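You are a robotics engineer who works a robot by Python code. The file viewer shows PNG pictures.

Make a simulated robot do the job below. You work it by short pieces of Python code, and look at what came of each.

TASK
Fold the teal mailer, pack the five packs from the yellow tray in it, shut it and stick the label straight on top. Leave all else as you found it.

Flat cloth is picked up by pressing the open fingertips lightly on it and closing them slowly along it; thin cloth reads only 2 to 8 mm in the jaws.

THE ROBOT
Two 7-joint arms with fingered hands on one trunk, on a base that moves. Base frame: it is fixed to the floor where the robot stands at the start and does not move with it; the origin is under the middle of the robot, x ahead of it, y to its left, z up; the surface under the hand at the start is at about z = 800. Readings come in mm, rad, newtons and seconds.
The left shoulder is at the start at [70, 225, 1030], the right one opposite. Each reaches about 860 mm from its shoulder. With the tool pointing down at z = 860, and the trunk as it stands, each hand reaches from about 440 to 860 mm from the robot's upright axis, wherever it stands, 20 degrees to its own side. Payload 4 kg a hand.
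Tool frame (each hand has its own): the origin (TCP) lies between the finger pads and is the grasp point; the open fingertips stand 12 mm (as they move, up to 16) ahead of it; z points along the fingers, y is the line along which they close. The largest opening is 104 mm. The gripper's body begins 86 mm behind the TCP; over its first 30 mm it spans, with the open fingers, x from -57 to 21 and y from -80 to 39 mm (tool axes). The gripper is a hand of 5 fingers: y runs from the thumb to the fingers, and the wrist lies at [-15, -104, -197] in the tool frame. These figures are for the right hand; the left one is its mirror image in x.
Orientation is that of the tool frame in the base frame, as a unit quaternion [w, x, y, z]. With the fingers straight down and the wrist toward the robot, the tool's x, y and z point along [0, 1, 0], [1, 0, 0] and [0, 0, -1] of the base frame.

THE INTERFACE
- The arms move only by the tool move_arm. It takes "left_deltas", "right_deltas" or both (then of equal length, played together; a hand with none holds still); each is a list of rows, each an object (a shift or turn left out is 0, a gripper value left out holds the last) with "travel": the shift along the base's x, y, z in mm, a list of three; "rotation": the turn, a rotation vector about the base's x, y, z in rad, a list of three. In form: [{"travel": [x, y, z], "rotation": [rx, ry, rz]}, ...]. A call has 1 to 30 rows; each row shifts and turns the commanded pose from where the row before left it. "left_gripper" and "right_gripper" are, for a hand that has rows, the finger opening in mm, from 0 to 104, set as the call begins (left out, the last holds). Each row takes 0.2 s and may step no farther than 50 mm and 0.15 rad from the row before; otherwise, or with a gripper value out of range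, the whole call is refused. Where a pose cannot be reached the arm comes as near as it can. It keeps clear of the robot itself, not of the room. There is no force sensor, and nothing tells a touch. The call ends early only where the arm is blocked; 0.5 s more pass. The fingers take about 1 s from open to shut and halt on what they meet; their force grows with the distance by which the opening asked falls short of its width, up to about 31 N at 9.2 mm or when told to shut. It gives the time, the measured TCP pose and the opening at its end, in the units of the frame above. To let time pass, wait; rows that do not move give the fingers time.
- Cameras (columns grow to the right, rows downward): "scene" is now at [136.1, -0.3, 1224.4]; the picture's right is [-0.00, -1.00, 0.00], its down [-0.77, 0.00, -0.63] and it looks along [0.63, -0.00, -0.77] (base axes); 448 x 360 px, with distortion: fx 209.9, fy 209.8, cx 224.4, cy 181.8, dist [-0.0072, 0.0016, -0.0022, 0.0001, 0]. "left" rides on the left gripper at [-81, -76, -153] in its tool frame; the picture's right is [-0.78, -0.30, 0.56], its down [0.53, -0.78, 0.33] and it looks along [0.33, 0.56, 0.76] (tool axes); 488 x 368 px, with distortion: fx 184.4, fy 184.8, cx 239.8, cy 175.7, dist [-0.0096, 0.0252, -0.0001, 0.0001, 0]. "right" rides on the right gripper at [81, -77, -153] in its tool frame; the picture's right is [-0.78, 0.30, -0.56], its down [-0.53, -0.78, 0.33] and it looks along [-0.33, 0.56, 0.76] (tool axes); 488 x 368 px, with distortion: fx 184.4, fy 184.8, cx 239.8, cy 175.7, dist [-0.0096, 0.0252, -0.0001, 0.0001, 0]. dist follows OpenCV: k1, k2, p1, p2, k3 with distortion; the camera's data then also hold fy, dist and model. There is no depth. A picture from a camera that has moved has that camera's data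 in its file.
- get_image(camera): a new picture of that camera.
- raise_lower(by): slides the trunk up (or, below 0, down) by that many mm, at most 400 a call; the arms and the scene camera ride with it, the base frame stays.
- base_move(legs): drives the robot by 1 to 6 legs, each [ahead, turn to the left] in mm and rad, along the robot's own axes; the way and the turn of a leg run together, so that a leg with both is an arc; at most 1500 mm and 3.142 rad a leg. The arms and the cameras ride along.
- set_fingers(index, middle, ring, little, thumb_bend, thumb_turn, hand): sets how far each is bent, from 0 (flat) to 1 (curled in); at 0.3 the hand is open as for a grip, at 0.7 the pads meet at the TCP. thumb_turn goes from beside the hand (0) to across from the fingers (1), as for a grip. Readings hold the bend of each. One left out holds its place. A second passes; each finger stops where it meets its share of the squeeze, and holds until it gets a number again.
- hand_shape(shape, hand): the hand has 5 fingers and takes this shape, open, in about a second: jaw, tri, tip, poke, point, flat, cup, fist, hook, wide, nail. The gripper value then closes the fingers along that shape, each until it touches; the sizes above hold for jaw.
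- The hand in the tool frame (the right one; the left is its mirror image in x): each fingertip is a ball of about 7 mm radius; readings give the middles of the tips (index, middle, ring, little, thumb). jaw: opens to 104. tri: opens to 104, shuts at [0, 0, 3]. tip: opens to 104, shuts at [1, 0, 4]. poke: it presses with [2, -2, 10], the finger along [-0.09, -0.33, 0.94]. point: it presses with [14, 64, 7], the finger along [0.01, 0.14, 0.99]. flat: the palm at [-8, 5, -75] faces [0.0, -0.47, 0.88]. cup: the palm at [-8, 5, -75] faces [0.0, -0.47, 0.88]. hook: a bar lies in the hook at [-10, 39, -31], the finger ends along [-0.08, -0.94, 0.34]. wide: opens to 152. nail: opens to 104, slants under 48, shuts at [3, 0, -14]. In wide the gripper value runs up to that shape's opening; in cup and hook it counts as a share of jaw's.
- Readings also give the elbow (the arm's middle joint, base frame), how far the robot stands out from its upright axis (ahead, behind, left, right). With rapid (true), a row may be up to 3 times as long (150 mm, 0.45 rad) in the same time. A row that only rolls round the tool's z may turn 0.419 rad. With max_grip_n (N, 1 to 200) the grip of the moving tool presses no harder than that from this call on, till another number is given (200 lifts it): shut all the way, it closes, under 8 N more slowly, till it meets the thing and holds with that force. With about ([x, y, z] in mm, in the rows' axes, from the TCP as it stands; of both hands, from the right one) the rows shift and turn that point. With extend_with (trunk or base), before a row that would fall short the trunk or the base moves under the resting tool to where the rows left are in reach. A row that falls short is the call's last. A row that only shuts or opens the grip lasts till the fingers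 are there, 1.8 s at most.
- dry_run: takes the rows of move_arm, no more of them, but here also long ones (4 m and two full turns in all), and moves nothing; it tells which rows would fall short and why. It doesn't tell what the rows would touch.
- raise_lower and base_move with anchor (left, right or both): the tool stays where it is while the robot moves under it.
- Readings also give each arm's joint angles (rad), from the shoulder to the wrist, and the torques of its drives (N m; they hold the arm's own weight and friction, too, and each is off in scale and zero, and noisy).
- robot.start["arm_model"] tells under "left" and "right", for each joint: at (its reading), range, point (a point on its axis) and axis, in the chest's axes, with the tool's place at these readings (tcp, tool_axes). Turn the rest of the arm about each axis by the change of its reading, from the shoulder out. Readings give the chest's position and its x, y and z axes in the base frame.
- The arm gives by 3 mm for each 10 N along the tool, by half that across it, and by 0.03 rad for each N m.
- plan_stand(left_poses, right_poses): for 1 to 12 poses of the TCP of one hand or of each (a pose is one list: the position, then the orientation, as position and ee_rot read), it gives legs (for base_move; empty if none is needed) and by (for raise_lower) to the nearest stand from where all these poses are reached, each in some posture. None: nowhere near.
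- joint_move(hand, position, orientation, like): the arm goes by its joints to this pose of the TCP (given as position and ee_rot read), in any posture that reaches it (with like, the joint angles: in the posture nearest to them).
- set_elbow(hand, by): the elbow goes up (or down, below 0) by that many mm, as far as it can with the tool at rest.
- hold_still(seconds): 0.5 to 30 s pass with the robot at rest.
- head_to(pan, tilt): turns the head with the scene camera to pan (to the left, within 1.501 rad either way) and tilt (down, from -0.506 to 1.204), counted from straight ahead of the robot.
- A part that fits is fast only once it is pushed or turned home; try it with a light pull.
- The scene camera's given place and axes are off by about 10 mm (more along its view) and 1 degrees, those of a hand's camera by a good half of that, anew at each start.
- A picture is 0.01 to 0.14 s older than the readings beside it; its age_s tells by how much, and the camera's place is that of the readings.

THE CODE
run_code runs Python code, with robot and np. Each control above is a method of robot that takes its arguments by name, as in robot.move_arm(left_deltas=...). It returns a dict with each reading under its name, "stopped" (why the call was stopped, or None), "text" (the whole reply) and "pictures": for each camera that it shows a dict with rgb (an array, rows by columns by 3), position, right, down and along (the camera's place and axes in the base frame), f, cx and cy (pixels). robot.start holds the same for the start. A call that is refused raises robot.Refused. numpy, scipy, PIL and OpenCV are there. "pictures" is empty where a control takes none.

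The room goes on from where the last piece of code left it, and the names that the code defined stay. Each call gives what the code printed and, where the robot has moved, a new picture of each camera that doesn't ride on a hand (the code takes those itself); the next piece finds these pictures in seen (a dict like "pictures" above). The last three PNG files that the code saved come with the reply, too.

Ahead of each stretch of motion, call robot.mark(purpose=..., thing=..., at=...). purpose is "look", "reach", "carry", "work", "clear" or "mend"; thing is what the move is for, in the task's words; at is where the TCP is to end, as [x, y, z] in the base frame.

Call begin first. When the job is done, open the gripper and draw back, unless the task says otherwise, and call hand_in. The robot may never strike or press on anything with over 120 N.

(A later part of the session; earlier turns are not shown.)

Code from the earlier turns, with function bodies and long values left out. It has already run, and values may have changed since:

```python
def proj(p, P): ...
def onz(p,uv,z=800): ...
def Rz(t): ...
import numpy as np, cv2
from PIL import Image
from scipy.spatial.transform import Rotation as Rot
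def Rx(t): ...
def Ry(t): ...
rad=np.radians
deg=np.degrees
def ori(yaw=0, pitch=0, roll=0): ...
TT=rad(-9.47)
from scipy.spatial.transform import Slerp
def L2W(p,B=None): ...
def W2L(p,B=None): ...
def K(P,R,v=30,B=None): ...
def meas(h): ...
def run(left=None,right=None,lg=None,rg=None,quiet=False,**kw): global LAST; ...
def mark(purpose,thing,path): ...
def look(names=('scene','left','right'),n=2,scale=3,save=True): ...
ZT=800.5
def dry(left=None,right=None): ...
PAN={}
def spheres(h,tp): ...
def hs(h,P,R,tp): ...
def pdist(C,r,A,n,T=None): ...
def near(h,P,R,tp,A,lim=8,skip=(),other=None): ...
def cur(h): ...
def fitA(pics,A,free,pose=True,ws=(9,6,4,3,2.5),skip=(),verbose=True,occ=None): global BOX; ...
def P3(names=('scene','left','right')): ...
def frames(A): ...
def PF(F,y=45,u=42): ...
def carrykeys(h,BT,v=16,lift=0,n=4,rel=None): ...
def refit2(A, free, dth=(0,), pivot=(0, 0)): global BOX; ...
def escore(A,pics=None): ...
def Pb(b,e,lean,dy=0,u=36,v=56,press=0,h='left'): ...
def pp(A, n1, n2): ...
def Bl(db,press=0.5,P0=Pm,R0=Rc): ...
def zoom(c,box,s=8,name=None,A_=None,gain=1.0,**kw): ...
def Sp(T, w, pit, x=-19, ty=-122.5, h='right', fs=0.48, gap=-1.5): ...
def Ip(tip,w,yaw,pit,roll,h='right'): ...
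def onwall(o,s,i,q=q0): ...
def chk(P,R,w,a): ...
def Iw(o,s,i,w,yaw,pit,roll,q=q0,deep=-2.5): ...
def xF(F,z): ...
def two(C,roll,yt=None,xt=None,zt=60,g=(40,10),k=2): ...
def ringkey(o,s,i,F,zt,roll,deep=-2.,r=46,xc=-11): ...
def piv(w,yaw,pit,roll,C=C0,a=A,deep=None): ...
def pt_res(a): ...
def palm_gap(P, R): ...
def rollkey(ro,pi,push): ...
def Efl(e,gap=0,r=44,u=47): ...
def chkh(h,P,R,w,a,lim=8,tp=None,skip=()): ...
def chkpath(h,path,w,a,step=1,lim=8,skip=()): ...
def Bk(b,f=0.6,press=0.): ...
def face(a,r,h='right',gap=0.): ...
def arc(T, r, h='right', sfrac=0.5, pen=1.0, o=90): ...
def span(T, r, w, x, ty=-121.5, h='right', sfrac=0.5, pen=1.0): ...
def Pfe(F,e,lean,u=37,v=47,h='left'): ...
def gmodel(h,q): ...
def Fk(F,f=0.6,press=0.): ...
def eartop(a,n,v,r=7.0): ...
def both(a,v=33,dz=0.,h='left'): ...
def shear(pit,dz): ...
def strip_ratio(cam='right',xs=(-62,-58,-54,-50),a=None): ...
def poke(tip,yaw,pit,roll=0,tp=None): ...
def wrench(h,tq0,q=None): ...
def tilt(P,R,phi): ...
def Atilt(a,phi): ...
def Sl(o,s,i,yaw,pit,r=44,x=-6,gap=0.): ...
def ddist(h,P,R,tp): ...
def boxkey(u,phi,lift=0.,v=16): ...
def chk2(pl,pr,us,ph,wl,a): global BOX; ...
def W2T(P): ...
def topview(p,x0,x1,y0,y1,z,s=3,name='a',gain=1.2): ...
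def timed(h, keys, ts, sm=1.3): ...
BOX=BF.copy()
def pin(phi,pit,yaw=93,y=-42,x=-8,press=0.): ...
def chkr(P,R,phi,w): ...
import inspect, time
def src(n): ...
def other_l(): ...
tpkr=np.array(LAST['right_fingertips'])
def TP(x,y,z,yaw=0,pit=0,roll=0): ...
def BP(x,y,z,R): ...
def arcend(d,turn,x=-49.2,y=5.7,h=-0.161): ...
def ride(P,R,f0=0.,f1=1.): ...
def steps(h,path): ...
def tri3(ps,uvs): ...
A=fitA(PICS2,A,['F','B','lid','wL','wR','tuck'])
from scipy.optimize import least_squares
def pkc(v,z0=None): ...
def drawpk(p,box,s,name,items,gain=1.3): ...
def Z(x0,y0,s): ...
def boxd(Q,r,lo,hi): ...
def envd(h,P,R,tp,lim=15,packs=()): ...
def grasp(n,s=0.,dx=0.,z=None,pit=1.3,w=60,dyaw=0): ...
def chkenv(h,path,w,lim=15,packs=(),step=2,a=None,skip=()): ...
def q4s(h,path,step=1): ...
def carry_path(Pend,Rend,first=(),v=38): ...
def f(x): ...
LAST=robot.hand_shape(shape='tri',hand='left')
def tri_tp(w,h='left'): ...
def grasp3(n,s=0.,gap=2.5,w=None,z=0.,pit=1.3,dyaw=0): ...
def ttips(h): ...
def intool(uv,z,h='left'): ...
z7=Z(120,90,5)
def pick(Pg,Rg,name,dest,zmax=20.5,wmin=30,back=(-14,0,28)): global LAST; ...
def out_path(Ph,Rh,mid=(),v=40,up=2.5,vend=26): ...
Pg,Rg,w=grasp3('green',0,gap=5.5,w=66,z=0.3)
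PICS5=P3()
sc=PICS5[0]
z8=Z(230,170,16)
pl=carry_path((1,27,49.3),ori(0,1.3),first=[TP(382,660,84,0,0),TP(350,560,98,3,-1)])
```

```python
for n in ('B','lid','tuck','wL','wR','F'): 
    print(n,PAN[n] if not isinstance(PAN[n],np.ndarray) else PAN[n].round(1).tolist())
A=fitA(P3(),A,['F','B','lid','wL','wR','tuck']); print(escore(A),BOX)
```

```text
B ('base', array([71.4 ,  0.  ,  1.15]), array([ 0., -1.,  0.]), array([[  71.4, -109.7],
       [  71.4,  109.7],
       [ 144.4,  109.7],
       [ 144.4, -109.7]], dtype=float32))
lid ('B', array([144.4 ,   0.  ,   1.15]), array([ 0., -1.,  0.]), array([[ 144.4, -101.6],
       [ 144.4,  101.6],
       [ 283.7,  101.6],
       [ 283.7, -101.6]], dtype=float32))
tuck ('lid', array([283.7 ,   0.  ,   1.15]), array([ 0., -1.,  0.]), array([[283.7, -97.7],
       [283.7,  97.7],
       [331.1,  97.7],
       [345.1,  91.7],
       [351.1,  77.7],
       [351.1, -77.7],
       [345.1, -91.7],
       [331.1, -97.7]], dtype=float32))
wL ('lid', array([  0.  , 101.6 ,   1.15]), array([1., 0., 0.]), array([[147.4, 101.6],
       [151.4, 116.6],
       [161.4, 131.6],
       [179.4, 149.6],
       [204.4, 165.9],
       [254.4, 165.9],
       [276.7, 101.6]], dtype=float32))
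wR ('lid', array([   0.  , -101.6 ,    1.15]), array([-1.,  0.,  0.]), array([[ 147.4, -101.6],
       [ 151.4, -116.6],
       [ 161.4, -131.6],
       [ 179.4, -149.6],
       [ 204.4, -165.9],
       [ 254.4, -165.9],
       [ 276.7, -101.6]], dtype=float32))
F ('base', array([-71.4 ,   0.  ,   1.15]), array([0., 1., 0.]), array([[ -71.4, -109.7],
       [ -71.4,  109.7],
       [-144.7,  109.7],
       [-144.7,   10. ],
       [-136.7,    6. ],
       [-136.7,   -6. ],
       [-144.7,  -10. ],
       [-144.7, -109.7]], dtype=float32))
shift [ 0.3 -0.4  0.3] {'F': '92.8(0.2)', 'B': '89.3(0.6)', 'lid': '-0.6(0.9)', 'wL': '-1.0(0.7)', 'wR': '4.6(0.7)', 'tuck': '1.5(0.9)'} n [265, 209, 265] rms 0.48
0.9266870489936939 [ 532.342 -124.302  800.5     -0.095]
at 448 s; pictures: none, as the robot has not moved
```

```python
HZ=np.array([71.4,0,74.15])
def lidax(al): a=rad(al); return np.array([-np.sin(a),0,np.cos(a)]),np.array([-np.cos(a),0,-np.sin(a)])   # along the lid, inner normal
def wingax(al,tw):
    u,n=lidax(al); t=rad(tw); Y=np.array([0,1.,0]); return u,Y*np.cos(t)+n*np.sin(t),-Y*np.sin(t)+n*np.cos(t)  # h, d, inner normal (left wing)
def wball(al,tw,d,h,gap=0.,sg=1):
    u,e,n=wingax(al,tw); return (HZ+[0,101.6,0]+u*h+e*d-n*(8.15+gap))*[1,sg,1]
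def tuckax(al,tt): u,n=lidax(al); v,m=lidax(al+tt); return HZ+u*139.3,v,m
def tball(al,tt,r,y,gap=0.): H,v,m=tuckax(al,tt); return H+v*r-m*(8.15+gap)+[0,y,0]
def hingeM(th,tp,L,ty=12.,fr=0.58):
    tp=max(tp,fr*(th-ty)); return 0.016*L*(th-tp),tp
def simw(path,mu,al0=0.,tt=48.,kw=1.,N=30,verbose=True):
    al,tw=al0,0.; pa,pw=0.,0.; ft=np.zeros(3); C0=path[0]; out=[]; Kc=3.; fxm=0
    for A_,B_ in zip(path,path[1:]):
        for s in np.linspace(0,1,N+1)[1:]:
            C=A_+(B_-A_)*s; u0,e0,n0=wingax(al,tw); O=HZ+[0,101.6,0]; loc=np.array([(C0-O)@u0,(C0-O)@e0,-1.15])
            Xo=O+loc[0]*u0+loc[1]*e0+loc[2]*n0
            def res(q,ret=False):
                u,e,n=wingax(*q); pen=(C-O)@n+8.15; Nn=Kc*max(pen,0); X=O+loc[0]*u+loc[1]*e+loc[2]*n
                f=ft+Kc*((C-C0)-(X-Xo)); f-=n*(f@n); m=np.linalg.norm(f)
                if m>mu*Nn: f=f*(mu*Nn/max(m,1e-9))
                F=f+Nn*n; Xc=C+7*n; r_=Xc-HZ; Ml=2*(r_[2]*-F[0]+r_[0]*F[2]); Mw=np.cross(Xc-O,F)@u
                Hh,v,_=tuckax(q[0],tt); g=0.16*-(u[0]*70)+0.075*(HZ-Hh-v*33)[0]+0.08*(-(u*75+e*28)[0])
                a_,p1=hingeM(q[0],pa,203); b_,p2=hingeM(q[1],pw,130*kw)
                return (f,p1,p2,F) if ret else [Ml+g-a_,Mw-b_]
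            q=least_squares(res,[al,tw],diff_step=None,x_scale=1.,xtol=1e-6).x; ft,pa,pw,F=res(q,True); al,tw=q; C0=C; fxm=min(fxm,2*F[0])
        u,e,n=wingax(al,tw); out.append('a%.0f w%.0f d%.0f h%.0f'%(al,tw,(C-O)@e,(C-O)@u))
    print('mu',mu,'kw',kw,'|'.join(out),'Fx %.2f'%fxm)
WK=[(0,0,57,76),(12,11,56.5,76),(19,26,55,76),(16,48,52,76),(12,75,49,76),(12,102,45.5,76),(30,103,45.5,76),(50,103,45.5,76)]
for mu in (0.5,0.7,1.0,1.4): simw([wball(*k) for k in WK],mu,N=10)
simw([wball(*k) for k in WK],0.8,kw=1.4,N=10); simw([wball(*k) for k in WK],0.8,kw=0.7,N=10)
print([wball(*k).round().tolist() for k in WK])
```

```text
mu 0.5 kw 1.0 a15 w6 d56 h76|a32 w9 d52 h78|a42 w7 d40 h83|a47 w4 d20 h88|a48 w-0 d-1 h89|a66 w-1 d-2 h89|a86 w-1 d-2 h89 Fx -0.82
mu 0.7 kw 1.0 a15 w6 d56 h76|a31 w9 d52 h78|a41 w7 d40 h83|a47 w4 d20 h88|a48 w-0 d-1 h89|a66 w-1 d-2 h89|a86 w-1 d-2 h89 Fx -1.02
mu 1.0 kw 1.0 a15 w6 d56 h76|a31 w9 d52 h78|a41 w8 d40 h83|a47 w4 d20 h88|a48 w-0 d-1 h89|a66 w-1 d-2 h89|a86 w-1 d-2 h89 Fx -1.34
mu 1.4 kw 1.0 a15 w7 d56 h76|a30 w10 d52 h78|a41 w8 d40 h83|a47 w4 d20 h88|a48 w-1 d-1 h89|a66 w-1 d-2 h89|a86 w-1 d-2 h89 Fx -1.81
mu 0.8 kw 1.4 a17 w5 d57 h76|a33 w6 d52 h78|a43 w5 d40 h83|a47 w3 d20 h88|a48 w-0 d-1 h89|a66 w-0 d-2 h89|a86 w-0 d-2 h89 Fx -1.12
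mu 0.8 kw 0.7 a14 w9 d56 h76|a27 w15 d53 h78|a37 w16 d40 h83|a46 w9 d20 h88|a49 w3 d-2 h89|a67 w3 d-3 h89|a86 w2 d-3 h89 Fx -1.12
[[80.0, 159.0, 150.0], [53.0, 159.0, 148.0], [31.0, 155.0, 141.0], [19.0, 142.0, 138.0], [11.0, 122.0, 139.0], [10.0, 100.0, 139.0], [-7.0, 99.0, 117.0], [-16.0, 99.0, 88.0]]
at 448 s; pictures: none, as the robot has not moved
```

```python
R0L=np.array([[0,0,1],[0,1,0],[-1,0,0.]]); R0R=np.array([[0,0,1],[0,-1,0],[1,0,0.]])
def Rside(h,psi,dl,roll=0): return (Rz(rad(-psi))@Ry(rad(dl))@Rx(rad(roll))@R0L) if h=='left' else (Rz(rad(psi))@Ry(rad(dl))@Rx(rad(-roll))@R0R)
tpkl=tpkr*[-1,1,1]
C,r,nm=hs('left',np.zeros(3),np.eye(3),tpkl); print([(n_,c.round().tolist(),rr) for c,rr,n_ in zip(C,r,nm) if n_[-1] in '01' or n_[0]=='t'])
ix=[nm.index(k) if isinstance(nm,list) else list(nm).index(k) for k in('tip0','dip0','pip0')]
tt_=np.linspace(0,2,41); CH=np.array([np.interp(tt_,[0,1,2],C[ix][:,k]) for k in range(3)]).T; CR=np.interp(tt_,[0,1,2],[7,7.3,8])
def wcontact(P,R,al,tw):
    u,e,n=wingax(al,tw); O=HZ+[0,101.6,0]; Cw=CH@R.T+P; L=(Cw-O)@np.array([u,e,n]).T
    Q=L.copy(); Q[:,1]=np.clip(Q[:,1],0,64.3); Q[:,2]=np.clip(Q[:,2],-1.15,1.15); D=np.linalg.norm(Q-L,axis=1); i=(D-CR).argmin()
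    B=np.array([u,e,n]); return CR[i]-D[i],((Q[i]-L[i])/max(D[i],1e-6))@B,Q[i],tt_[i]
def simw2(keys,mu,al0=-2.,tw0=-1.,tt=48.,kw=1.,N=12):
    al,tw=al0,tw0; pa,pw=0.,0.; ft=np.zeros(3); P0,R0=keys[0]; out=[]; Kc=2.; fxm=0; O=HZ+[0,101.6,0]; am=0; clm=99
    for (Pa,Ra),(Pb,Rb) in zip(keys,keys[1:]):
        sl=Slerp([0,1],Rot.from_matrix([Ra,Rb]))
        for s in np.linspace(0,1,N+1)[1:]:
            P=Pa+(Pb-Pa)*s; R=sl(s).as_matrix(); _,_,loc,_=wcontact(P0,R0,al,tw); Xo=O+loc@np.array(wingax(al,tw)); dF=(P+R@R0.T@(Xo-P0))-Xo
            def res(q,ret=False):
                B=np.array(wingax(*q)); pen,n,lc,ti=wcontact(P,R,*q); Nn=Kc*max(pen,0); X=O+loc@B
                f=ft+Kc*(dF-(X-Xo)); f-=n*(f@n); m=np.linalg.norm(f)
                if m>mu*Nn: f=f*(mu*Nn/max(m,1e-9))
                F=f+Nn*n; Xc=O+lc@B; r_=Xc-HZ; Ml=2*(r_[2]*-F[0]+r_[0]*F[2]); Mw=np.cross(Xc-O,F)@B[0]
                Hh,v,_=tuckax(q[0],tt); g=0.16*-(B[0][0]*70)+0.075*(HZ-Hh-v*33)[0]+0.08*(-(B[0]*75+B[1]*28)[0])
                a_,p1=hingeM(q[0]-al0,pa,203); b_,p2=hingeM(q[1]-tw0,pw,130*kw)
                return (f,p1,p2,F,lc,ti) if ret else [Ml+g-a_,Mw-b_]
            pe=wcontact(P,R,al,tw)[0]; q0=[al,tw+(max(pe,0)*0.8)]
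            q=least_squares(res,q0,xtol=1e-7,diff_step=1e-5).x; ft,pa,pw,F,lc,ti=res(q,True); al,tw=q; P0,R0=P,R; fxm=min(fxm,2*F[0])
        out.append('a%.0f w%.0f d%.0f h%.0f t%.1f'%(al,tw,lc[1],lc[0],ti))
    print('mu',mu,'kw',kw,'|'.join(out),'Fx %.2f'%fxm)
def edgepose(al,tw,psi,dl,h=80,t=0.4,gap=0.):
    # left hand: the wing's outer edge meets the finger's last link at t
    R=Rside('left',psi,dl); u,e,n=wingax(al,tw); E=HZ+[0,101.6,0]+u*h+e*64.3-n*1.15; c=np.array([np.interp(t,tt_,CH[:,k]) for k in range(3)])
    f=R@(CH[0]-CH[20]); m=np.cross(u,f); m/=np.linalg.norm(m); m*=np.sign(m[1]); return E+m*(7.1+gap)-R@c,R
def facepose(al,tw,psi,dl,d,h=80,gap=0.):
    R=Rside('left',psi,dl); return wball(al,tw,d,h,gap)-R@CH[0],R
for psi in (10,20,30):
    KW=[edgepose(-2,-1,psi,20,gap=4),edgepose(-2,-1,psi,20),edgepose(8,6,psi,20),edgepose(14,18,psi,20),edgepose(15,35,psi,20),edgepose(14,50,psi,20),facepose(12,75,psi+20,22,52),facepose(12,102,65,25,45),facepose(30,103,70,28,45),facepose(48,103,72,30,45)]
    print('psi',psi,deg(np.arctan2(*(KW[0][1]@(CH[0]-CH[20]))[[1,0]])))
    for mu in (0.5,0.8,1.2): simw2(KW,mu)
```

```text
[('tip0', [-1.0, 7.0, 6.0], np.float64(7.0)), ('dip0', [-4.0, 18.0, -5.0], np.float64(8.5)), ('mid0', [-6.0, 23.0, -16.0], np.float64(8.0)), ('pip0', [-9.0, 29.0, -27.0], np.float64(10.0)), ('ph0', [-11.0, 28.0, -41.0], np.float64(9.0)), ('ph0', [-14.0, 28.0, -56.0], np.float64(9.5)), ('mcp0', [-17.0, 27.0, -70.0], np.float64(11.0)), ('tip1', [9.0, -3.0, -42.0], np.float64(7.0)), ('dip1', [9.0, 13.0, -34.0], np.float64(8.5)), ('mid1', [8.0, 23.0, -32.0], np.float64(8.0)), ('pip1', [8.0, 33.0, -31.0], np.float64(10.0)), ('ph1', [8.0, 32.0, -44.0], np.float64(9.0)), ('ph1', [8.0, 31.0, -57.0], np.float64(9.5)), ('mcp1', [8.0, 30.0, -70.0], np.float64(11.0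)), ('tip2', [26.0, -6.0, -51.0], np.float64(7.0)), ('tip3', [39.0, -8.0, -56.0], np.float64(7.0)), ('tip4', [-10.0, 2.0, -39.0], np.float64(7.5)), ('tip_ip', [-9.0, -16.0, -39.0], np.float64(9.5)), ('tph', [-7.0, -27.0, -42.0], np.float64(8.5)), ('tmcp', [-6.0, -39.0, -46.0], np.float64(12.0)), ('thenar', [-4.0, -33.0, -65.0], np.float64(17.0))]
psi 10 -57.216369963020455
mu 0.5 kw 1.0 a-2 w-1 d64 h80 t0.5|a9 w5 d64 h80 t0.4|a22 w8 d64 h82 t0.6|a35 w10 d64 h96 t1.2|a44 w9 d64 h115 t2.0|a21 w-1 d21 h87 t0.0|a21 w-1 d31 h102 t2.0|a21 w-1 d28 h88 t2.0|a21 w-1 d27 h67 t2.0 Fx -0.66
mu 0.8 kw 1.0 a-2 w-1 d64 h80 t0.5|a9 w5 d64 h80 t0.4|a22 w9 d64 h82 t0.6|a33 w13 d64 h95 t1.2|a40 w15 d64 h113 t1.9|a46 w7 d21 h93 t0.0|a23 w3 d32 h103 t2.0|a23 w3 d31 h89 t2.0|a23 w3 d30 h69 t2.0 Fx -0.83
mu 1.2 kw 1.0 a-2 w-1 d64 h80 t0.5|a9 w5 d64 h80 t0.4|a14 w17 d64 h80 t0.4|a31 w15 d64 h93 t1.2|a34 w27 d42 h86 t0.0|a39 w35 d21 h93 t0.0|a19 w18 d36 h101 t2.0|a20 w18 d40 h87 t2.0|a20 w18 d44 h66 t2.0 Fx -2.21
psi 20 -67.21636996302045
mu 0.5 kw 1.0 a-2 w-1 d64 h80 t0.4|a9 w5 d64 h80 t0.4|a22 w8 d64 h82 t0.6|a36 w8 d49 h82 t0.0|a44 w6 d38 h87 t0.0|a47 w3 d21 h93 t0.0|a24 w-1 d31 h103 t2.0|a24 w-1 d28 h90 t2.0|a24 w-1 d27 h69 t2.0 Fx -0.70
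mu 0.8 kw 1.0 a-2 w-1 d64 h80 t0.4|a9 w5 d64 h80 t0.4|a22 w8 d64 h82 t0.6|a10 w-1 d49 h75 t0.0|a10 w-1 d38 h74 t0.0|a10 w-1 d34 h85 t1.0|a10 w-1 d31 h97 t2.0|a10 w-1 d28 h79 t2.0|a10 w-1 d26 h55 t2.0 Fx -0.73
mu 1.2 kw 1.0 a-2 w-1 d64 h80 t0.4|a9 w5 d64 h80 t0.4|a21 w9 d64 h82 t0.6|a35 w9 d49 h82 t0.0|a44 w7 d38 h87 t0.0|a47 w3 d21 h93 t0.0|a24 w-1 d31 h103 t2.0|a24 w-1 d28 h90 t2.0|a24 w-1 d27 h69 t2.0 Fx -0.98
psi 30 -77.21636996302045
mu 0.5 kw 1.0 a-2 w-1 d64 h80 t0.4|a9 w5 d64 h80 t0.4|a23 w7 d56 h78 t0.0|a36 w7 d48 h82 t0.0|a45 w6 d37 h87 t0.0|a47 w3 d21 h93 t0.0|a24 w-1 d31 h103 t2.0|a24 w-1 d28 h90 t2.0|a24 w-1 d27 h69 t2.0 Fx -0.70
mu 0.8 kw 1.0 a-2 w-1 d64 h80 t0.4|a9 w5 d64 h80 t0.4|a23 w7 d56 h78 t0.0|a36 w8 d48 h82 t0.0|a45 w6 d37 h87 t0.0|a47 w3 d21 h93 t0.0|a24 w-1 d31 h103 t2.0|a24 w-1 d28 h90 t2.0|a24 w-1 d27 h69 t2.0 Fx -0.81
mu 1.2 kw 1.0 a-2 w-1 d64 h80 t0.4|a9 w5 d64 h80 t0.4|a22 w8 d56 h78 t0.0|a36 w8 d48 h82 t0.0|a44 w6 d37 h87 t0.0|a47 w3 d21 h93 t0.0|a24 w-1 d31 h103 t2.0|a24 w-1 d28 h90 t2.0|a24 w-1 d27 h69 t2.0 Fx -0.98
at 448 s; pictures: none, as the robot has not moved
```

```python
print(LAST['right_bend'],LAST['right_fingertips'],LAST['left_bend'])
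look(n=4,save=False)
P,R=meas('right'); C,r,nm=hs('right',P,R,np.array(LAST['right_fingertips'])); m=[i for i,n_ in enumerate(nm) if n_[-1]=='0']
def drawsph(p,box,s,name,C,r,gain=1.4):
    x0,y0,x1,y1=box; im=np.array(Image.fromarray(np.clip(p['rgb'][y0:y1,x0:x1]*gain,0,255).astype(np.uint8)).resize(((x1-x0)*s,(y1-y0)*s),Image.BICUBIC))
    uv=(proj(p,C)-[x0,y0]+0.5)*s-0.5
    for q,c,rr in zip(uv,C,r): cv2.circle(im,tuple(int(round(v)) for v in q),int(rr*p['f']/((c-p['position'])@p['along'])*s),(0,255,255),1)
    Image.fromarray(im).save(name+'.png')
drawsph(P3()[0],(350,140,448,210),13,'zs',C[m],r[m]); drawsph(P3()[2],(210,120,330,280),7,'zr',C[m],r[m])
for w in (104,60):
    C,r,nm=hs('left',np.zeros(3),np.eye(3),tri_tp(w)); print([(n_,c.round().tolist()) for c,n_ in zip(C,nm) if n_[-1]=='0' or n_[0]=='t'][:14])
```

```text
[0.71, 0.93, 0.95, 0.96, 1.0, 1.0] [[2.0, 0.0, 3.4], [-9.0, -4.3, -47.1], [-24.8, -6.9, -55.0], [-37.0, -9.4, -61.9], [6.1, -3.0, -41.5]] [0.52, 0.52, 1.0, 1.0, 0.52, 1.0]
[('tip0', [-9.0, 59.0, 3.0]), ('dip0', [-10.0, 60.0, -12.0]), ('mid0', [-12.0, 57.0, -24.0]), ('pip0', [-13.0, 55.0, -36.0]), ('ph0', [-14.0, 46.0, -47.0]), ('ph0', [-16.0, 36.0, -59.0]), ('mcp0', [-17.0, 27.0, -70.0]), ('tip1', [9.0, 59.0, 4.0]), ('tip2', [25.0, -7.0, -50.0]), ('tip3', [36.0, -10.0, -57.0]), ('tip4', [0.0, -60.0, 2.0]), ('tip_ip', [-0.0, -56.0, -13.0]), ('tph', [-1.0, -52.0, -28.0]), ('tmcp', [-1.0, -47.0, -43.0])]
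[('tip0', [-9.0, 37.0, 3.0]), ('dip0', [-10.0, 45.0, -10.0]), ('mid0', [-12.0, 47.0, -22.0]), ('pip0', [-13.0, 49.0, -33.0]), ('ph0', [-14.0, 42.0, -45.0]), ('ph0', [-16.0, 34.0, -58.0]), ('mcp0', [-17.0, 27.0, -70.0]), ('tip1', [9.0, 37.0, 4.0]), ('tip2', [25.0, -7.0, -50.0]), ('tip3', [36.0, -10.0, -57.0]), ('tip4', [0.0, -38.0, 2.0]), ('tip_ip', [-0.0, -42.0, -13.0]), ('tph', [-1.0, -44.0, -28.0]), ('tmcp', [-1.0, -45.0, -43.0])]
at 448 s; pictures: zs.png, zr.png
```

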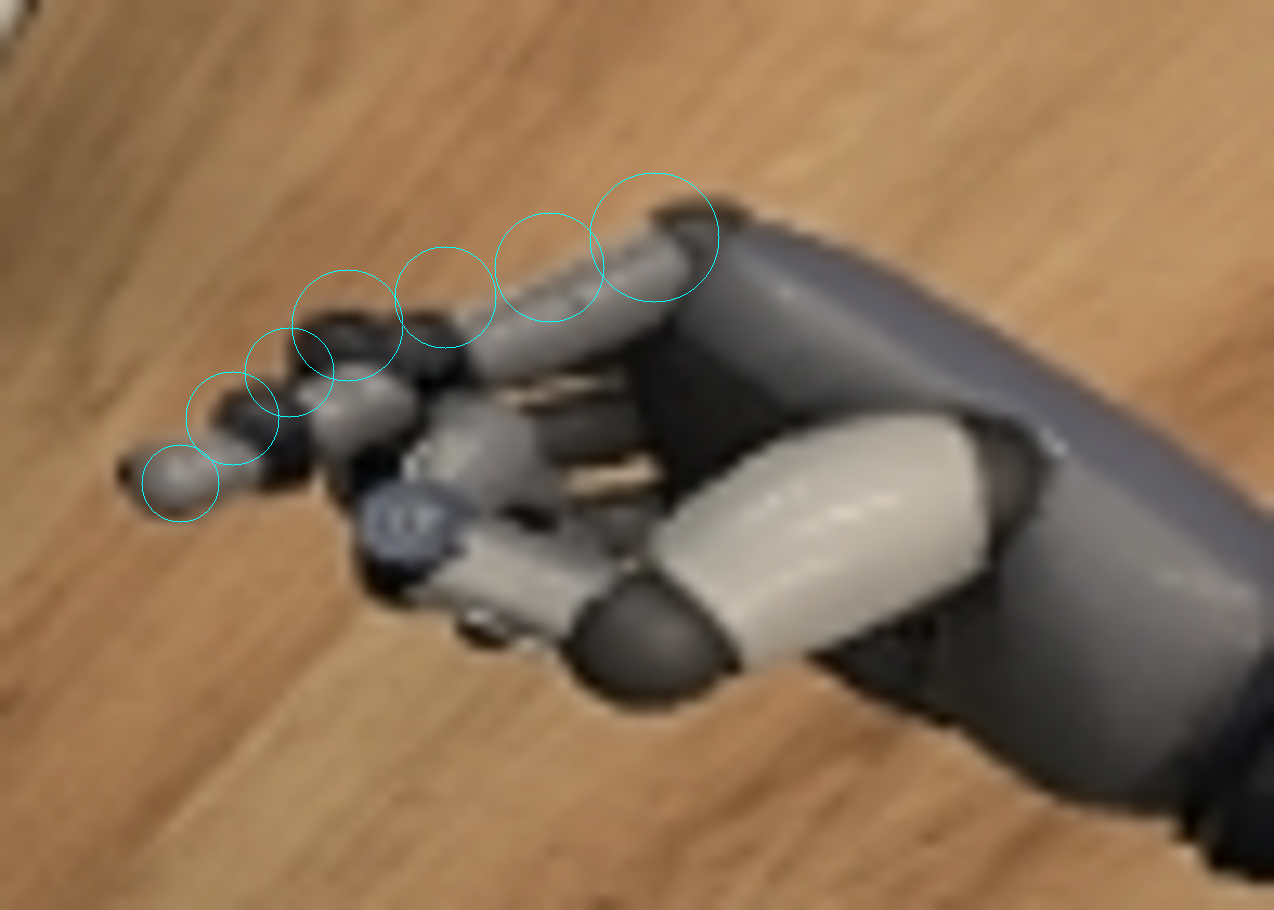

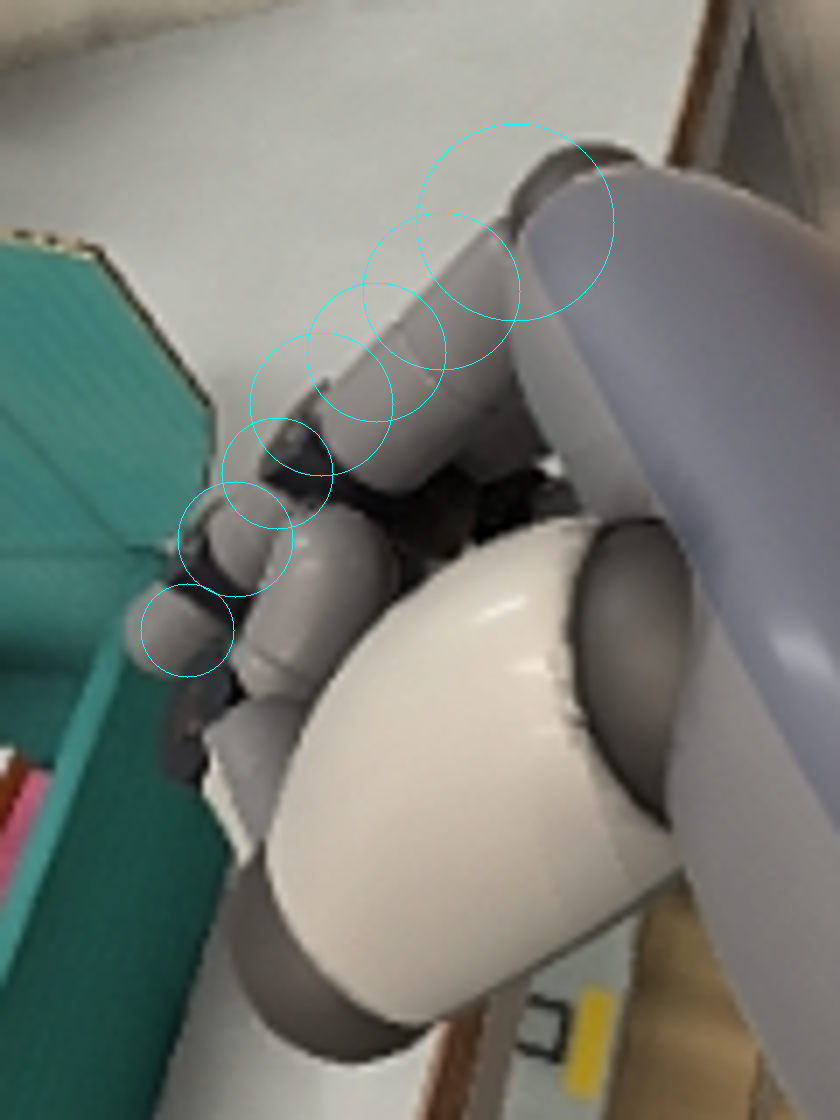

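```python
tpkr=np.array(LAST['right_fingertips']); tpkl=tpkr*[-1,1,1]
fd=np.array([0.09,-0.33,0.94]); chain=np.array([tpkl[0],tpkl[0]-17*fd,tpkl[0]-42*fd])
CH=np.array([np.interp(tt_,[0,1,2],chain[:,k]) for k in range(3)]).T
for psi in (8,18):
    KW=[edgepose(-2,-1,psi,20,gap=4),edgepose(-2,-1,psi,20),edgepose(9,5,psi,20),edgepose(15,16,psi,20),edgepose(15,35,psi,20),edgepose(14,52,psi,20),facepose(12,78,psi+22,22,54),facepose(12,102,60,25,47),facepose(30,103,62,28,47),facepose(48,103,64,30,47)]
    print('psi',psi,deg(np.arctan2(*(KW[0][1]@(CH[0]-CH[20]))[[1,0]])))
    for mu in (0.5,0.8,1.2): simw2(KW,mu)
    simw2(KW,0.8,kw=1.4)
```

```text
psi 8 -29.160598009896127
mu 0.5 kw 1.0 a-2 w-1 d64 h80 t0.5|a9 w5 d64 h80 t0.4|a16 w14 d64 h81 t0.5|a16 w34 d64 h81 t0.5|a33 w34 d64 h113 t1.8|a15 w15 d31 h82 t0.0|a15 w15 d45 h103 t2.0|a15 w15 d49 h86 t2.0|a15 w15 d52 h63 t2.0 Fx -0.96
mu 0.8 kw 1.0 a-2 w-1 d64 h80 t0.5|a9 w5 d64 h80 t0.4|a16 w15 d64 h81 t0.5|a16 w34 d64 h81 t0.5|a34 w33 d64 h115 t1.8|a46 w17 d18 h95 t0.0|a24 w13 d40 h109 t2.0|a24 w13 d44 h96 t2.0|a24 w13 d47 h76 t2.0 Fx -1.07
mu 1.2 kw 1.0 a-2 w-1 d64 h80 t0.5|a8 w5 d64 h80 t0.4|a14 w16 d64 h79 t0.4|a15 w35 d64 h80 t0.4|a2 w13 d55 h65 t0.0|a2 w13 d33 h70 t0.0|a2 w13 d49 h90 t2.0|a2 w13 d51 h70 t2.0|a2 w13 d52 h44 t2.0 Fx -1.07
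mu 0.8 kw 1.4 a-2 w-1 d64 h80 t0.5|a10 w4 d64 h80 t0.4|a15 w15 d64 h80 t0.4|a2 w6 d60 h68 t0.0|a2 w6 d49 h66 t0.0|a2 w6 d26 h70 t0.0|a2 w6 d41 h91 t2.0|a2 w6 d41 h70 t2.0|a2 w6 d42 h45 t2.0 Fx -1.19
psi 18 -39.16059800989613
mu 0.5 kw 1.0 a-2 w-1 d64 h80 t0.5|a9 w5 d64 h80 t0.4|a20 w10 d64 h82 t0.5|a24 w26 d64 h89 t0.9|a23 w43 d50 h82 t0.0|a22 w72 d40 h88 t0.0|a8 w36 d60 h97 t2.0|a8 w36 d64 h79 t2.0|a8 w36 d64 h54 t2.0 Fx -1.91
mu 0.8 kw 1.0 a-2 w-1 d64 h80 t0.5|a9 w5 d64 h80 t0.4|a15 w16 d64 h80 t0.4|a24 w26 d64 h90 t0.9|a39 w21 d64 h116 t1.9|a47 w11 d18 h95 t0.0|a24 w7 d38 h109 t2.0|a24 w7 d39 h96 t2.0|a24 w7 d41 h76 t2.0 Fx -1.17
mu 1.2 kw 1.0 a-2 w-1 d64 h80 t0.5|a8 w6 d64 h80 t0.4|a14 w17 d64 h79 t0.4|a14 w35 d64 h80 t0.4|a2 w13 d53 h66 t0.0|a2 w13 d33 h69 t0.0|a2 w13 d49 h90 t2.0|a2 w13 d51 h70 t2.0|a2 w13 d52 h44 t2.0 Fx -1.08
mu 0.8 kw 1.4 a-2 w-1 d64 h80 t0.5|a10 w4 d64 h80 t0.4|a17 w13 d64 h81 t0.5|a27 w22 d64 h92 t1.0|a31 w33 d64 h106 t1.5|a37 w48 d22 h94 t0.0|a20 w22 d45 h106 t2.0|a20 w22 d52 h92 t2.0|a20 w22 d58 h70 t2.0 Fx -2.48
at 448 s; pictures: none, as the robot has not moved
```

```python
tt_=np.linspace(0,2,401); CH=np.array([np.interp(tt_,[0,1,2],chain[:,k]) for k in range(3)]).T; CR=np.interp(tt_,[0,1,2],[7,7.2,7.6])
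def edgepose(al,tw,psi,dl,h=80,t=0.4,gap=0.):
    R=Rside('left',psi,dl); u,e,n=wingax(al,tw); E=HZ+[0,101.6,0]+u*h+e*64.3-n*1.15; c=np.array([np.interp(t,tt_,CH[:,k]) for k in range(3)])
    f=R@fd; m=np.cross(u,f); m/=np.linalg.norm(m); m*=np.sign(m[1]); return E+m*(7.1+gap)-R@c,R
def simw2(keys,mu,al0=-2.,tw0=-1.,tt=48.,kw=1.,N=30,ty=12.):
    al,tw=al0,tw0; pa,pw=0.,0.; ft=np.zeros(3); P0,R0=keys[0]; out=[]; Kc=1.; fxm=0; O=HZ+[0,101.6,0]
    for (Pa,Ra),(Pb,Rb) in zip(keys,keys[1:]):
        sl=Slerp([0,1],Rot.from_matrix([Ra,Rb]))
        for s in np.linspace(0,1,N+1)[1:]:
            P=Pa+(Pb-Pa)*s; R=sl(s).as_matrix(); _,_,loc,_=wcontact(P0,R0,al,tw); Xo=O+loc@np.array(wingax(al,tw)); dF=(P+R@R0.T@(Xo-P0))-Xo
            def res(q,ret=False):
                B=np.array(wingax(*q)); pen,n,lc,ti=wcontact(P,R,*q); Nn=Kc*max(pen,0); X=O+loc@B
                f=ft+Kc*(dF-(X-Xo)); f-=n*(f@n); m=np.linalg.norm(f)
                if m>mu*Nn: f=f*(mu*Nn/max(m,1e-9))
                F=f+Nn*n; Xc=O+lc@B; r_=Xc-HZ; Ml=2*(r_[2]*-F[0]+r_[0]*F[2]); Mw=np.cross(Xc-O,F)@B[0]
                Hh,v,_=tuckax(q[0],tt); g=0.16*-(B[0][0]*70)+0.075*(HZ-Hh-v*33)[0]+0.08*(-(B[0]*75+B[1]*28)[0])
                a_,p1=hingeM(q[0]-al0,pa,203,ty); b_,p2=hingeM(q[1]-tw0,pw,130*kw,ty)
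                return (f,p1,p2,F,lc,ti) if ret else np.array([Ml+g-a_,Mw-b_])
            q=np.array([al,tw]); v=np.zeros(2)
            for it in range(120):
                r_=res(q); v=0.8*v+r_/np.array([700.,220.]); q=q+v
                if it>8 and abs(r_).max()<0.3: break
            ft,pa,pw,F,lc,ti=res(q,True); al,tw=q; P0,R0=P,R; fxm=min(fxm,2*F[0])
        out.append('a%.0f w%.0f d%.0f h%.0f t%.1f'%(al,tw,lc[1],lc[0],ti))
    print('mu',mu,'kw',kw,'|'.join(out),'Fx %.2f'%fxm)
t0=time.time()
for psi in (8,):
    KW=[edgepose(-2,-1,psi,20,gap=4),edgepose(-2,-1,psi,20),edgepose(9,5,psi,20),edgepose(15,16,psi,20),edgepose(15,35,psi,20),edgepose(14,52,psi,20),facepose(12,78,psi+22,22,54),facepose(12,102,60,25,47),facepose(30,103,62,28,47),facepose(48,103,64,30,47)]
    for mu in (0.5,0.8,1.2): simw2(KW,mu,N=16); print(time.time()-t0)
```

```text
mu 0.5 kw 1.0 a-2 w-1 d64 h80 t0.4|a8 w5 d64 h80 t0.4|a15 w15 d64 h80 t0.4|a15 w34 d64 h80 t0.4|a14 w51 d64 h80 t0.4|a11 w77 d56 h79 t0.0|a9 w99 d51 h78 t0.0|a27 w100 d51 h78 t0.0|a46 w100 d50 h78 t0.0 Fx -1.44
2.3903303146362305
mu 0.8 kw 1.0 a-2 w-1 d64 h80 t0.4|a8 w5 d64 h80 t0.4|a15 w15 d64 h80 t0.4|a15 w34 d64 h79 t0.4|a14 w51 d64 h79 t0.4|a10 w77 d57 h78 t0.0|a9 w99 d52 h77 t0.0|a27 w100 d51 h77 t0.0|a45 w100 d51 h78 t0.0 Fx -2.05
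5.122182607650757
mu 1.2 kw 1.0 a-2 w-1 d64 h80 t0.4|a8 w5 d64 h80 t0.4|a15 w16 d64 h79 t0.4|a15 w35 d64 h79 t0.4|a14 w51 d64 h79 t0.4|a10 w77 d57 h78 t0.0|a9 w99 d52 h77 t0.0|a27 w100 d52 h77 t0.0|a45 w100 d51 h77 t0.0 Fx -2.82
7.308638572692871
at 448 s; pictures: none, as the robot has not moved
```

```python
CHR=CH*[-1,1,1]; fdr=fd*[-1,1,1]
def tedge(al,tt,R,y=-62,t=0.5,gap=0.):
    H,v,m_=tuckax(al,tt); E=H+v*67.4-m_*1.15+[0,y,0]; c=np.array([np.interp(t,tt_,CHR[:,k]) for k in range(3)])
    m=np.cross([0,1,0],R@fdr); m/=np.linalg.norm(m); m*=np.sign(m[2]); return E+m*(7.1+gap)-R@c,R
def tface(al,tt,R,r,y=-58,gap=0.): return tball(al,tt,r,y,gap)-R@CHR[0],R
def simt(keys,mu,al0=-1.3,tt0=0.,N=16,ty=12.,pa=0.,pt=0.,fr=0.,al=None,tt=None):
    al=al0 if al is None else al; tt=tt0 if tt is None else tt; ft=np.zeros(3); P0,R0=keys[0]; out=[]; Kc=1.
    def con(P,R,al,tt):
        H,v,m=tuckax(al,tt); B=np.array([[0,1,0],v,m]); L=(CHR@R.T+P-H)@B.T; Q=L.copy(); Q[:,1]=np.clip(Q[:,1],0,67.4); Q[:,2]=np.clip(Q[:,2],-1.15,1.15)
        D=np.linalg.norm(Q-L,axis=1); i=(D-CR).argmin(); return CR[i]-D[i],((Q[i]-L[i])/max(D[i],1e-6))@B,Q[i],tt_[i],H,B
    for (Pa,Ra),(Pb,Rb) in zip(keys,keys[1:]):
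        sl=Slerp([0,1],Rot.from_matrix([Ra,Rb]))
        for s in np.linspace(0,1,N+1)[1:]:
            P=Pa+(Pb-Pa)*s; R=sl(s).as_matrix(); _,_,loc,_,H,B=con(P0,R0,al,tt); Xo=H+loc@B; dF=(P+R@R0.T@(Xo-P0))-Xo; alo=al
            def res(q,ret=False):
                pen,n,lc,ti,H,B=con(P,R,*q); Nn=Kc*max(pen,0); X=H+loc@B; f=ft+Kc*(dF-(X-Xo)); f-=n*(f@n); m=np.linalg.norm(f)
                if m>mu*Nn: f=f*(mu*Nn/max(m,1e-9))
                F=f+Nn*n; Xc=H+lc@B; mom=lambda r_:-r_[2]*F[0]+r_[0]*F[2]; u,_=lidax(q[0])
                g=0.24*-(u[0]*72)+0.075*(HZ-H-B[1]*33)[0]; a_,p1=hingeM(q[0]-al0,pa,203,ty); b_,p2=hingeM(q[1]-tt0,pt,195,ty)
                return (f,p1,p2,F,lc,ti) if ret else np.array([mom(Xc-HZ)+g-a_-fr*np.tanh((q[0]-alo)/0.15),mom(Xc-H)-0.075*33*B[1][0]-b_])
            q=np.array([al,tt]); v=np.zeros(2)
            for it in range(250):
                r_=res(q); v=0.85*v+r_/np.array([1500.+fr*6,200.]); q=q+v
                if it>8 and abs(r_).max()<0.3: break
            ft,pa,pt,F,lc,ti=res(q,True); al,tt=q; P0,R0=P,R
        out.append('a%.0f t%.0f r%.0f k%.1f F%.1f,%.1f'%(al,tt,lc[1],ti,F[0],F[2]))
    print('mu',mu,'|'.join(out),'set %.0f %.0f'%(pa,pt))
Rt=ori(38,85); Rt2=ori(38,72)
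TK=[tedge(-1.3,0,Rt,gap=4),tedge(-1.3,0,Rt),tedge(4,4,Rt),tedge(6,14,Rt),tedge(4,30,Rt),tedge(1,48,Rt),tface(-3,72,ori(38,79),59),tface(-6,95,Rt2,54.5)]
for mu in (0.5,0.8,1.2): simt(TK,mu)
for dx in (-4,4): simt([(P+[dx,0,0],R) for P,R in TK],0.8)
for dz in (-3,3): simt([(P+[0,0,dz],R) for P,R in TK],0.8)
for (P,R),(al,tt) in zip(TK,[(-1,0),(-1,0),(4,4),(6,14),(4,30),(1,48),(-3,72),(-6,95)]):
    print(P.round(),near('right',P,R,tpkr,dict(A,B=90,lid=al,tuck=tt),22,other=cur('left')))
```

```text
mu 0.5 a-1 t-0 r67 k0.5 F-0.0,-0.2|a5 t2 r67 k0.5 F-0.0,-0.4|a9 t4 r67 k0.6 F-0.0,-0.7|a14 t5 r67 k1.0 F-0.0,-0.7|a19 t5 r67 k1.6 F-0.0,-0.6|a23 t5 r64 k2.0 F-0.1,-0.2|a23 t4 r46 k2.0 F-0.2,-0.2 set 7 0
mu 0.8 a-1 t-0 r67 k0.5 F-0.0,-0.3|a5 t2 r67 k0.5 F-0.0,-0.4|a9 t4 r67 k0.5 F0.1,-1.5|a6 t24 r67 k0.6 F0.5,-2.5|a14 t17 r67 k1.5 F0.3,-1.3|a20 t13 r64 k2.0 F-0.1,-0.3|a21 t12 r46 k2.0 F-0.1,-0.3 set 6 7
mu 1.2 a-1 t-0 r67 k0.5 F-0.0,-0.3|a5 t2 r67 k0.5 F-0.0,-0.4|a9 t4 r67 k0.5 F0.1,-1.5|a6 t24 r67 k0.6 F0.5,-2.5|a2 t45 r67 k0.6 F0.6,-2.2|a-2 t69 r58 k0.0 F0.7,-2.4|a-7 t93 r57 k0.0 F0.8,-2.6 set 0 47
mu 0.8 a-1 t-1 r67 k0.3 F-0.1,-1.9|a5 t3 r67 k0.3 F0.1,-1.9|a8 t7 r67 k0.3 F0.4,-2.7|a7 t23 r67 k0.5 F0.4,-2.2|a15 t17 r67 k1.4 F0.2,-1.2|a21 t13 r65 k2.0 F-0.1,-0.3|a22 t12 r48 k2.0 F-0.1,-0.3 set 7 8
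mu 0.8 a-2 t-0 r67 k0.7 F-0.0,0.0|a4 t2 r67 k0.5 F-0.0,-0.3|a8 t4 r67 k0.6 F0.1,-1.6|a5 t25 r67 k0.6 F0.5,-2.5|a12 t20 r67 k1.5 F0.3,-1.4|a19 t14 r63 k2.0 F-0.1,-0.3|a20 t13 r45 k2.0 F-0.1,-0.3 set 5 9
mu 0.8 a-1 t-1 r67 k0.6 F-0.1,-2.6|a4 t3 r67 k0.7 F0.1,-2.5|a8 t10 r67 k0.7 F0.5,-3.0|a8 t23 r67 k0.9 F0.4,-2.1|a15 t17 r67 k1.7 F0.2,-1.1|a21 t13 r61 k2.0 F-0.1,-0.3|a22 t12 r43 k2.0 F-0.1,-0.4 set 6 8
mu 0.8 a-2 t-0 r67 k0.4 F-0.0,0.0|a3 t1 r67 k0.1 F-0.1,-0.3|a8 t4 r67 k0.2 F0.2,-1.8|a4 t26 r67 k0.2 F0.5,-2.5|a11 t23 r67 k1.2 F0.3,-1.5|a19 t16 r67 k2.0 F-0.1,-0.3|a20 t15 r49 k2.0 F-0.1,-0.3 set 5 11
[ 88. -62. 287.] ['tuck~tip0 7', 'HAND cam~cam -7']
[ 86. -62. 284.] ['tuck~tip0 4', 'HAND cam~cam -7']
[ 62. -62. 283.] ['tuck~tip0 3', 'HAND cam~cam 6']
[ 43. -62. 279.] ['tuck~tip0 3', 'HAND cam~cam 21']
[ 33. -62. 273.] ['tuck~tip0 3', 'HAND cam~cam 29']
[ 27. -62. 262.] ['tuck~tip0 2', 'HAND thenar~cam 33']
[ 25. -62. 243.] ['tuck~tip0 -0', 'HAND thenar~cam 29']
[ 30. -62. 223.] ['tuck~tip0 -0', 'HAND cmc~cam 31']
at 448 s; pictures: none, as the robot has not moved
```

```python
_sph=spheres if '_sph' not in globals() else _sph
def hsp(h,P,R):
    # poke hand with the straight index finger
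    tp=tpkr if h=='right' else tpkl; C,r,nm=hs(h,np.zeros(3),np.eye(3),tp); C=C.copy(); nm=list(nm); f=fdr if h=='right' else fd; sg=1 if h=='right' else -1
    mc=np.array([14*sg,27,-78.]); pip=tp[0]-42*f
    for i,(n_) in enumerate(nm[:7]): C[i]=[tp[0],tp[0]-17*f,tp[0]-29*f,pip,pip+(mc-pip)/3,pip+(mc-pip)*2/3,mc][i]
    return C@R.T+P,r,nm
def nearp(h,P,R,a,lim=12,other=None,skip=()):
    C,r,nm=hsp(h,P,R); T=frames(a); out=[]
    for n in PAN:
        if n in skip or n[0]=='e' or n=='base': continue
        d=pdist(C,r,a,n,T); o=np.argsort(d)
        out+=['%s~%s %.0f'%(n,nm[i],d[i]) for i in o[:1] if d[i]<lim]
        j=[i for i in o if nm[i] not in('tip0','dip0','mid0')][0]
        if j!=o[0] and d[j]<lim: out.append('%s~%s %.0f'%(n,nm[j],d[j]))
    t=C[:,2]-r
    if t.min()<lim: out.append('TABLE~%s %.0f'%(nm[t.argmin()],t.min()))
    if other is not None:
        D=np.linalg.norm(C[:,None]-other[0][None],axis=2)-r[:,None]-other[1][None]; i,j=np.unravel_index(D.argmin(),D.shape)
        if D[i,j]<45: out.append('HAND %s~%s %.0f'%(nm[i],other[2][j],D[i,j]))
    return out
ST=[(-1.3,0),(-1.3,0),(4,3),(7,14),(4,32),(1,50),(-3,74),(-6,95)]
for psi,p0 in [(52,103)]:
    Rs=[ori(psi,p) for p in (p0,p0,p0,p0,p0-2,p0-8,p0-20,p0-30)]
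    TK=[tedge(*ST[0],Rs[0],y=-68,t=.6,gap=5)]+[tedge(*s,R,y=-68,t=.6) for s,R in zip(ST[1:6],Rs[1:6])]+[tedge(*ST[6],Rs[6],y=-68,t=.35),tface(*ST[7],Rs[7],60,y=-63)]
    for mu in (0.5,0.8,1.2): simt(TK,mu)
    for (P,R),(al,tt) in zip(TK,ST): print(P.round(),nearp('right',P,R,dict(A,B=90,lid=al,tuck=tt),20,other=cur('left')))
for dx,dz in [(-4,0),(4,0),(0,-3),(0,3)]: simt([(P+[dx,0,dz],R) for P,R in TK],0.8)
dry(right=[K(P,R)[:2] for P,R in TK])
```

```text
mu 0.5 a-2 t-0 r67 k0.5 F-0.0,-0.1|a4 t2 r67 k0.5 F-0.2,-0.2|a10 t5 r67 k0.6 F0.1,-1.4|a5 t27 r67 k0.6 F0.5,-2.4|a15 t20 r67 k1.9 F0.1,-0.8|a19 t17 r59 k2.0 F-0.1,-0.2|a20 t17 r46 k2.0 F-0.1,-0.2 set 6 12
mu 0.8 a-2 t-0 r67 k0.5 F-0.0,-0.1|a4 t2 r67 k0.5 F-0.1,-0.2|a10 t5 r67 k0.6 F0.1,-1.4|a5 t27 r67 k0.6 F0.5,-2.4|a1 t48 r67 k0.6 F0.6,-2.2|a16 t28 r61 k2.0 F-0.1,-0.4|a18 t27 r47 k2.0 F-0.1,-0.4 set 4 22
mu 1.2 a-2 t-0 r67 k0.5 F-0.0,-0.1|a4 t2 r67 k0.6 F0.1,-0.2|a10 t5 r67 k0.6 F0.1,-1.4|a5 t27 r67 k0.6 F0.6,-2.4|a1 t48 r67 k0.6 F0.6,-2.2|a-0 t69 r55 k0.0 F0.8,-2.5|a-3 t90 r54 k0.0 F0.9,-2.6 set 0 45
[ 86. -64. 291.] ['lid~tmcp 16', 'tuck~tmcp 2', 'wR~cuff 15', 'HAND cam~cam 28']
[ 85. -64. 286.] ['lid~tmcp 12', 'tuck~dip0 -2', 'tuck~tmcp 3', 'wR~cuff 13', 'HAND cam~cam 31']
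[ 62. -64. 285.] ['lid~tmcp 19', 'tuck~dip0 -1', 'tuck~dip1 9', 'HAND cam~cam 29']
[ 39. -64. 281.] ['tuck~dip0 -1', 'tuck~dip1 9', 'HAND cam~cam 36']
[ 31. -65. 273.] ['tuck~dip0 -1', 'tuck~dip1 10', 'HAND cam~cam 44']
[ 26. -65. 261.] ['tuck~dip0 -0', 'tuck~dip1 12']
[ 23. -68. 240.] ['tuck~tip0 -1', 'tuck~dip1 17']
[ 26. -67. 223.] ['tuck~tip0 -0']
mu 0.8 a-1 t-0 r67 k0.2 F-0.0,-0.7|a4 t2 r67 k0.2 F-0.0,-0.8|a10 t5 r67 k0.2 F0.2,-1.8|a5 t29 r67 k0.3 F0.5,-2.4|a1 t50 r67 k0.3 F0.6,-2.2|a17 t29 r63 k2.0 F-0.0,-0.4|a19 t26 r14 k0.0 F-0.1,-0.5 set 5 22
mu 0.8 a-2 t-0 r67 k0.9 F-0.0,0.0|a4 t2 r67 k0.7 F-0.1,-0.2|a9 t5 r67 k0.7 F0.1,-1.6|a4 t28 r67 k0.7 F0.5,-2.4|a0 t48 r67 k0.7 F0.5,-2.2|a15 t28 r59 k2.0 F-0.0,-0.3|a16 t27 r46 k2.0 F-0.1,-0.4 set 3 22
mu 0.8 a-1 t-2 r67 k0.6 F-0.1,-3.0|a4 t4 r67 k0.6 F0.1,-3.0|a7 t13 r67 k0.7 F0.5,-3.1|a4 t34 r67 k0.7 F0.6,-2.3|a1 t52 r67 k0.7 F0.6,-2.2|a16 t30 r59 k2.0 F-0.0,-0.4|a18 t27 r10 k0.0 F-0.1,-0.5 set 4 24
mu 0.8 a-2 t-0 r67 k0.5 F-0.0,0.0|a-2 t-0 r67 k0.0 F0.0,-0.0|a-2 t-0 r67 k0.0 F0.0,-0.0|a-2 t-0 r62 k0.0 F0.0,-0.0|a-2 t-0 r49 k0.0 F0.0,-0.0|a-2 t-0 r28 k0.0 F0.0,-0.0|a-2 t-0 r10 k0.0 F0.0,-0.0 set 0 0
dry 8 rows: every row is in reach
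at 448 s; pictures: scene
```

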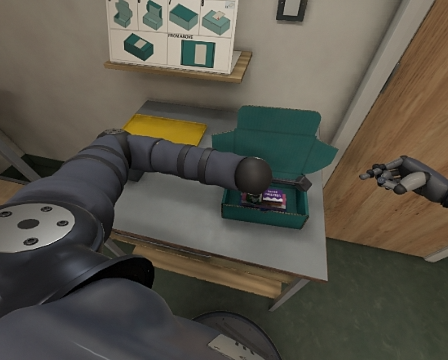

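```python
def Rfing(az,dn,ro):
    R=ori(az,109.3-dn); f=R@fdr; return Rot.from_rotvec(f/np.linalg.norm(f)*rad(ro)).as_matrix()@R
ST=[(-1.3,0),(-1.3,0),(4,3),(7,14),(4,32),(1,50),(-2,70),(-5,92)]
def tkeys(az,ro,y=-66,dz=-2.5):
    Rs=[Rfing(az,d,ro) for d in (2,2,2,2,2,2,4,12)]
    TK=[tedge(*ST[0],Rs[0],y=y,t=.6,gap=8)]+[tedge(*s,R,y=y,t=.6) for s,R in zip(ST[1:7],Rs[1:7])]+[tface(*ST[7],Rs[7],58,y=y+8)]
    return [(P+[0,0,dz],R) for P,R in TK]
for az,ro in [(40,0),(45,15),(50,25),(55,35),(45,-15),(35,-20)]:
    TK=tkeys(az,ro); print(az,ro,(TK[0][1]@fdr).round(2))
    for i in (1,3,5,7): P,R=TK[i]; print('   ',P.round(),[s for s in nearp('right',P,R,dict(A,B=90,lid=ST[i][0],tuck=ST[i][1]),20,other=cur('left')) if 'tuck~tip0' not in s and 'tuck~dip0' not in s])
```

```text
40 0 [ 0.82  0.57 -0.04]
    [ 85. -64. 284.] ['lid~tmcp 10', 'tuck~tmcp 5', 'HAND cam~cam 15']
    [ 39. -64. 279.] ['tuck~dip1 10', 'HAND cam~cam 24']
    [ 25. -64. 260.] ['tuck~dip1 11', 'HAND palm~cam 31']
    [ 25. -62. 221.] ['tuck~dip1 13', 'HAND palm~cam 27']
45 15 [ 0.77  0.64 -0.04]
    [ 84. -63. 283.] ['lid~tmcp 18', 'tuck~dip2 5', 'oR~wrist 18', 'sR~wrist 18', 'HAND cam~cam -13']
    [ 38. -63. 278.] ['F~wrist 20', 'tuck~dip1 7', 'oR~wrist 17', 'sR~wrist 17', 'HAND cam~cam 14']
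    [ 24. -63. 259.] ['F~wrist 16', 'tuck~dip1 9', 'oR~wrist 11', 'sR~wrist 13', 'iR~wrist 18', 'HAND cmc~cam 23']
    [ 25. -62. 221.] ['tuck~dip1 10', 'HAND palm~cam 27']
50 25 [ 0.71  0.7  -0.04]
    [ 84. -62. 283.] ['F~wrist 18', 'tuck~dip2 1', 'oR~wrist 16', 'sR~wrist 16', 'iR~wrist 19', 'HAND cam~cam -26']
    [ 38. -62. 278.] ['tuck~dip1 5', 'oR~wrist 19', 'HAND cam~cam 15']
    [ 24. -62. 259.] ['F~wrist 20', 'tuck~dip1 7', 'oR~wrist 16', 'sR~wrist 17', 'HAND cmc~cam 20']
    [ 25. -62. 220.] ['tuck~dip1 8', 'HAND cmc~cam 26']
55 35 [ 0.64  0.76 -0.04]
    [ 83. -61. 283.] ['tuck~dip2 -2', 'HAND cam~cam -19']
    [ 37. -61. 278.] ['tuck~mid2 3', 'HAND cuff~cam 16']
    [ 23. -61. 259.] ['tuck~pip2 5', 'HAND cmc~cam 16']
    [ 25. -61. 220.] ['tuck~pip2 6', 'HAND thenar~cam 23']
45 -15 [ 0.77  0.64 -0.04]
    [ 85. -63. 285.] ['lid~tmcp 6', 'tuck~tmcp -6', 'wR~cuff 8']
    [ 39. -63. 280.] ['tuck~dip1 10']
    [ 25. -63. 261.] ['tuck~dip1 11']
    [ 25. -62. 222.] ['tuck~dip1 13', 'HAND mcp0~cam 37']
35 -20 [ 0.87  0.5  -0.04]
    [ 85. -65. 285.] ['lid~tmcp 8', 'tuck~tmcp -4', 'wR~tmcp 15']
    [ 39. -65. 280.] ['tuck~tip_ip 13']
    [ 25. -65. 261.] ['tuck~dip1 15', 'HAND palm~cam 36']
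    [ 25. -62. 222.] ['tuck~dip1 16', 'HAND mcp0~cam 24']
at 448 s; pictures: none, as the robot has not moved
```

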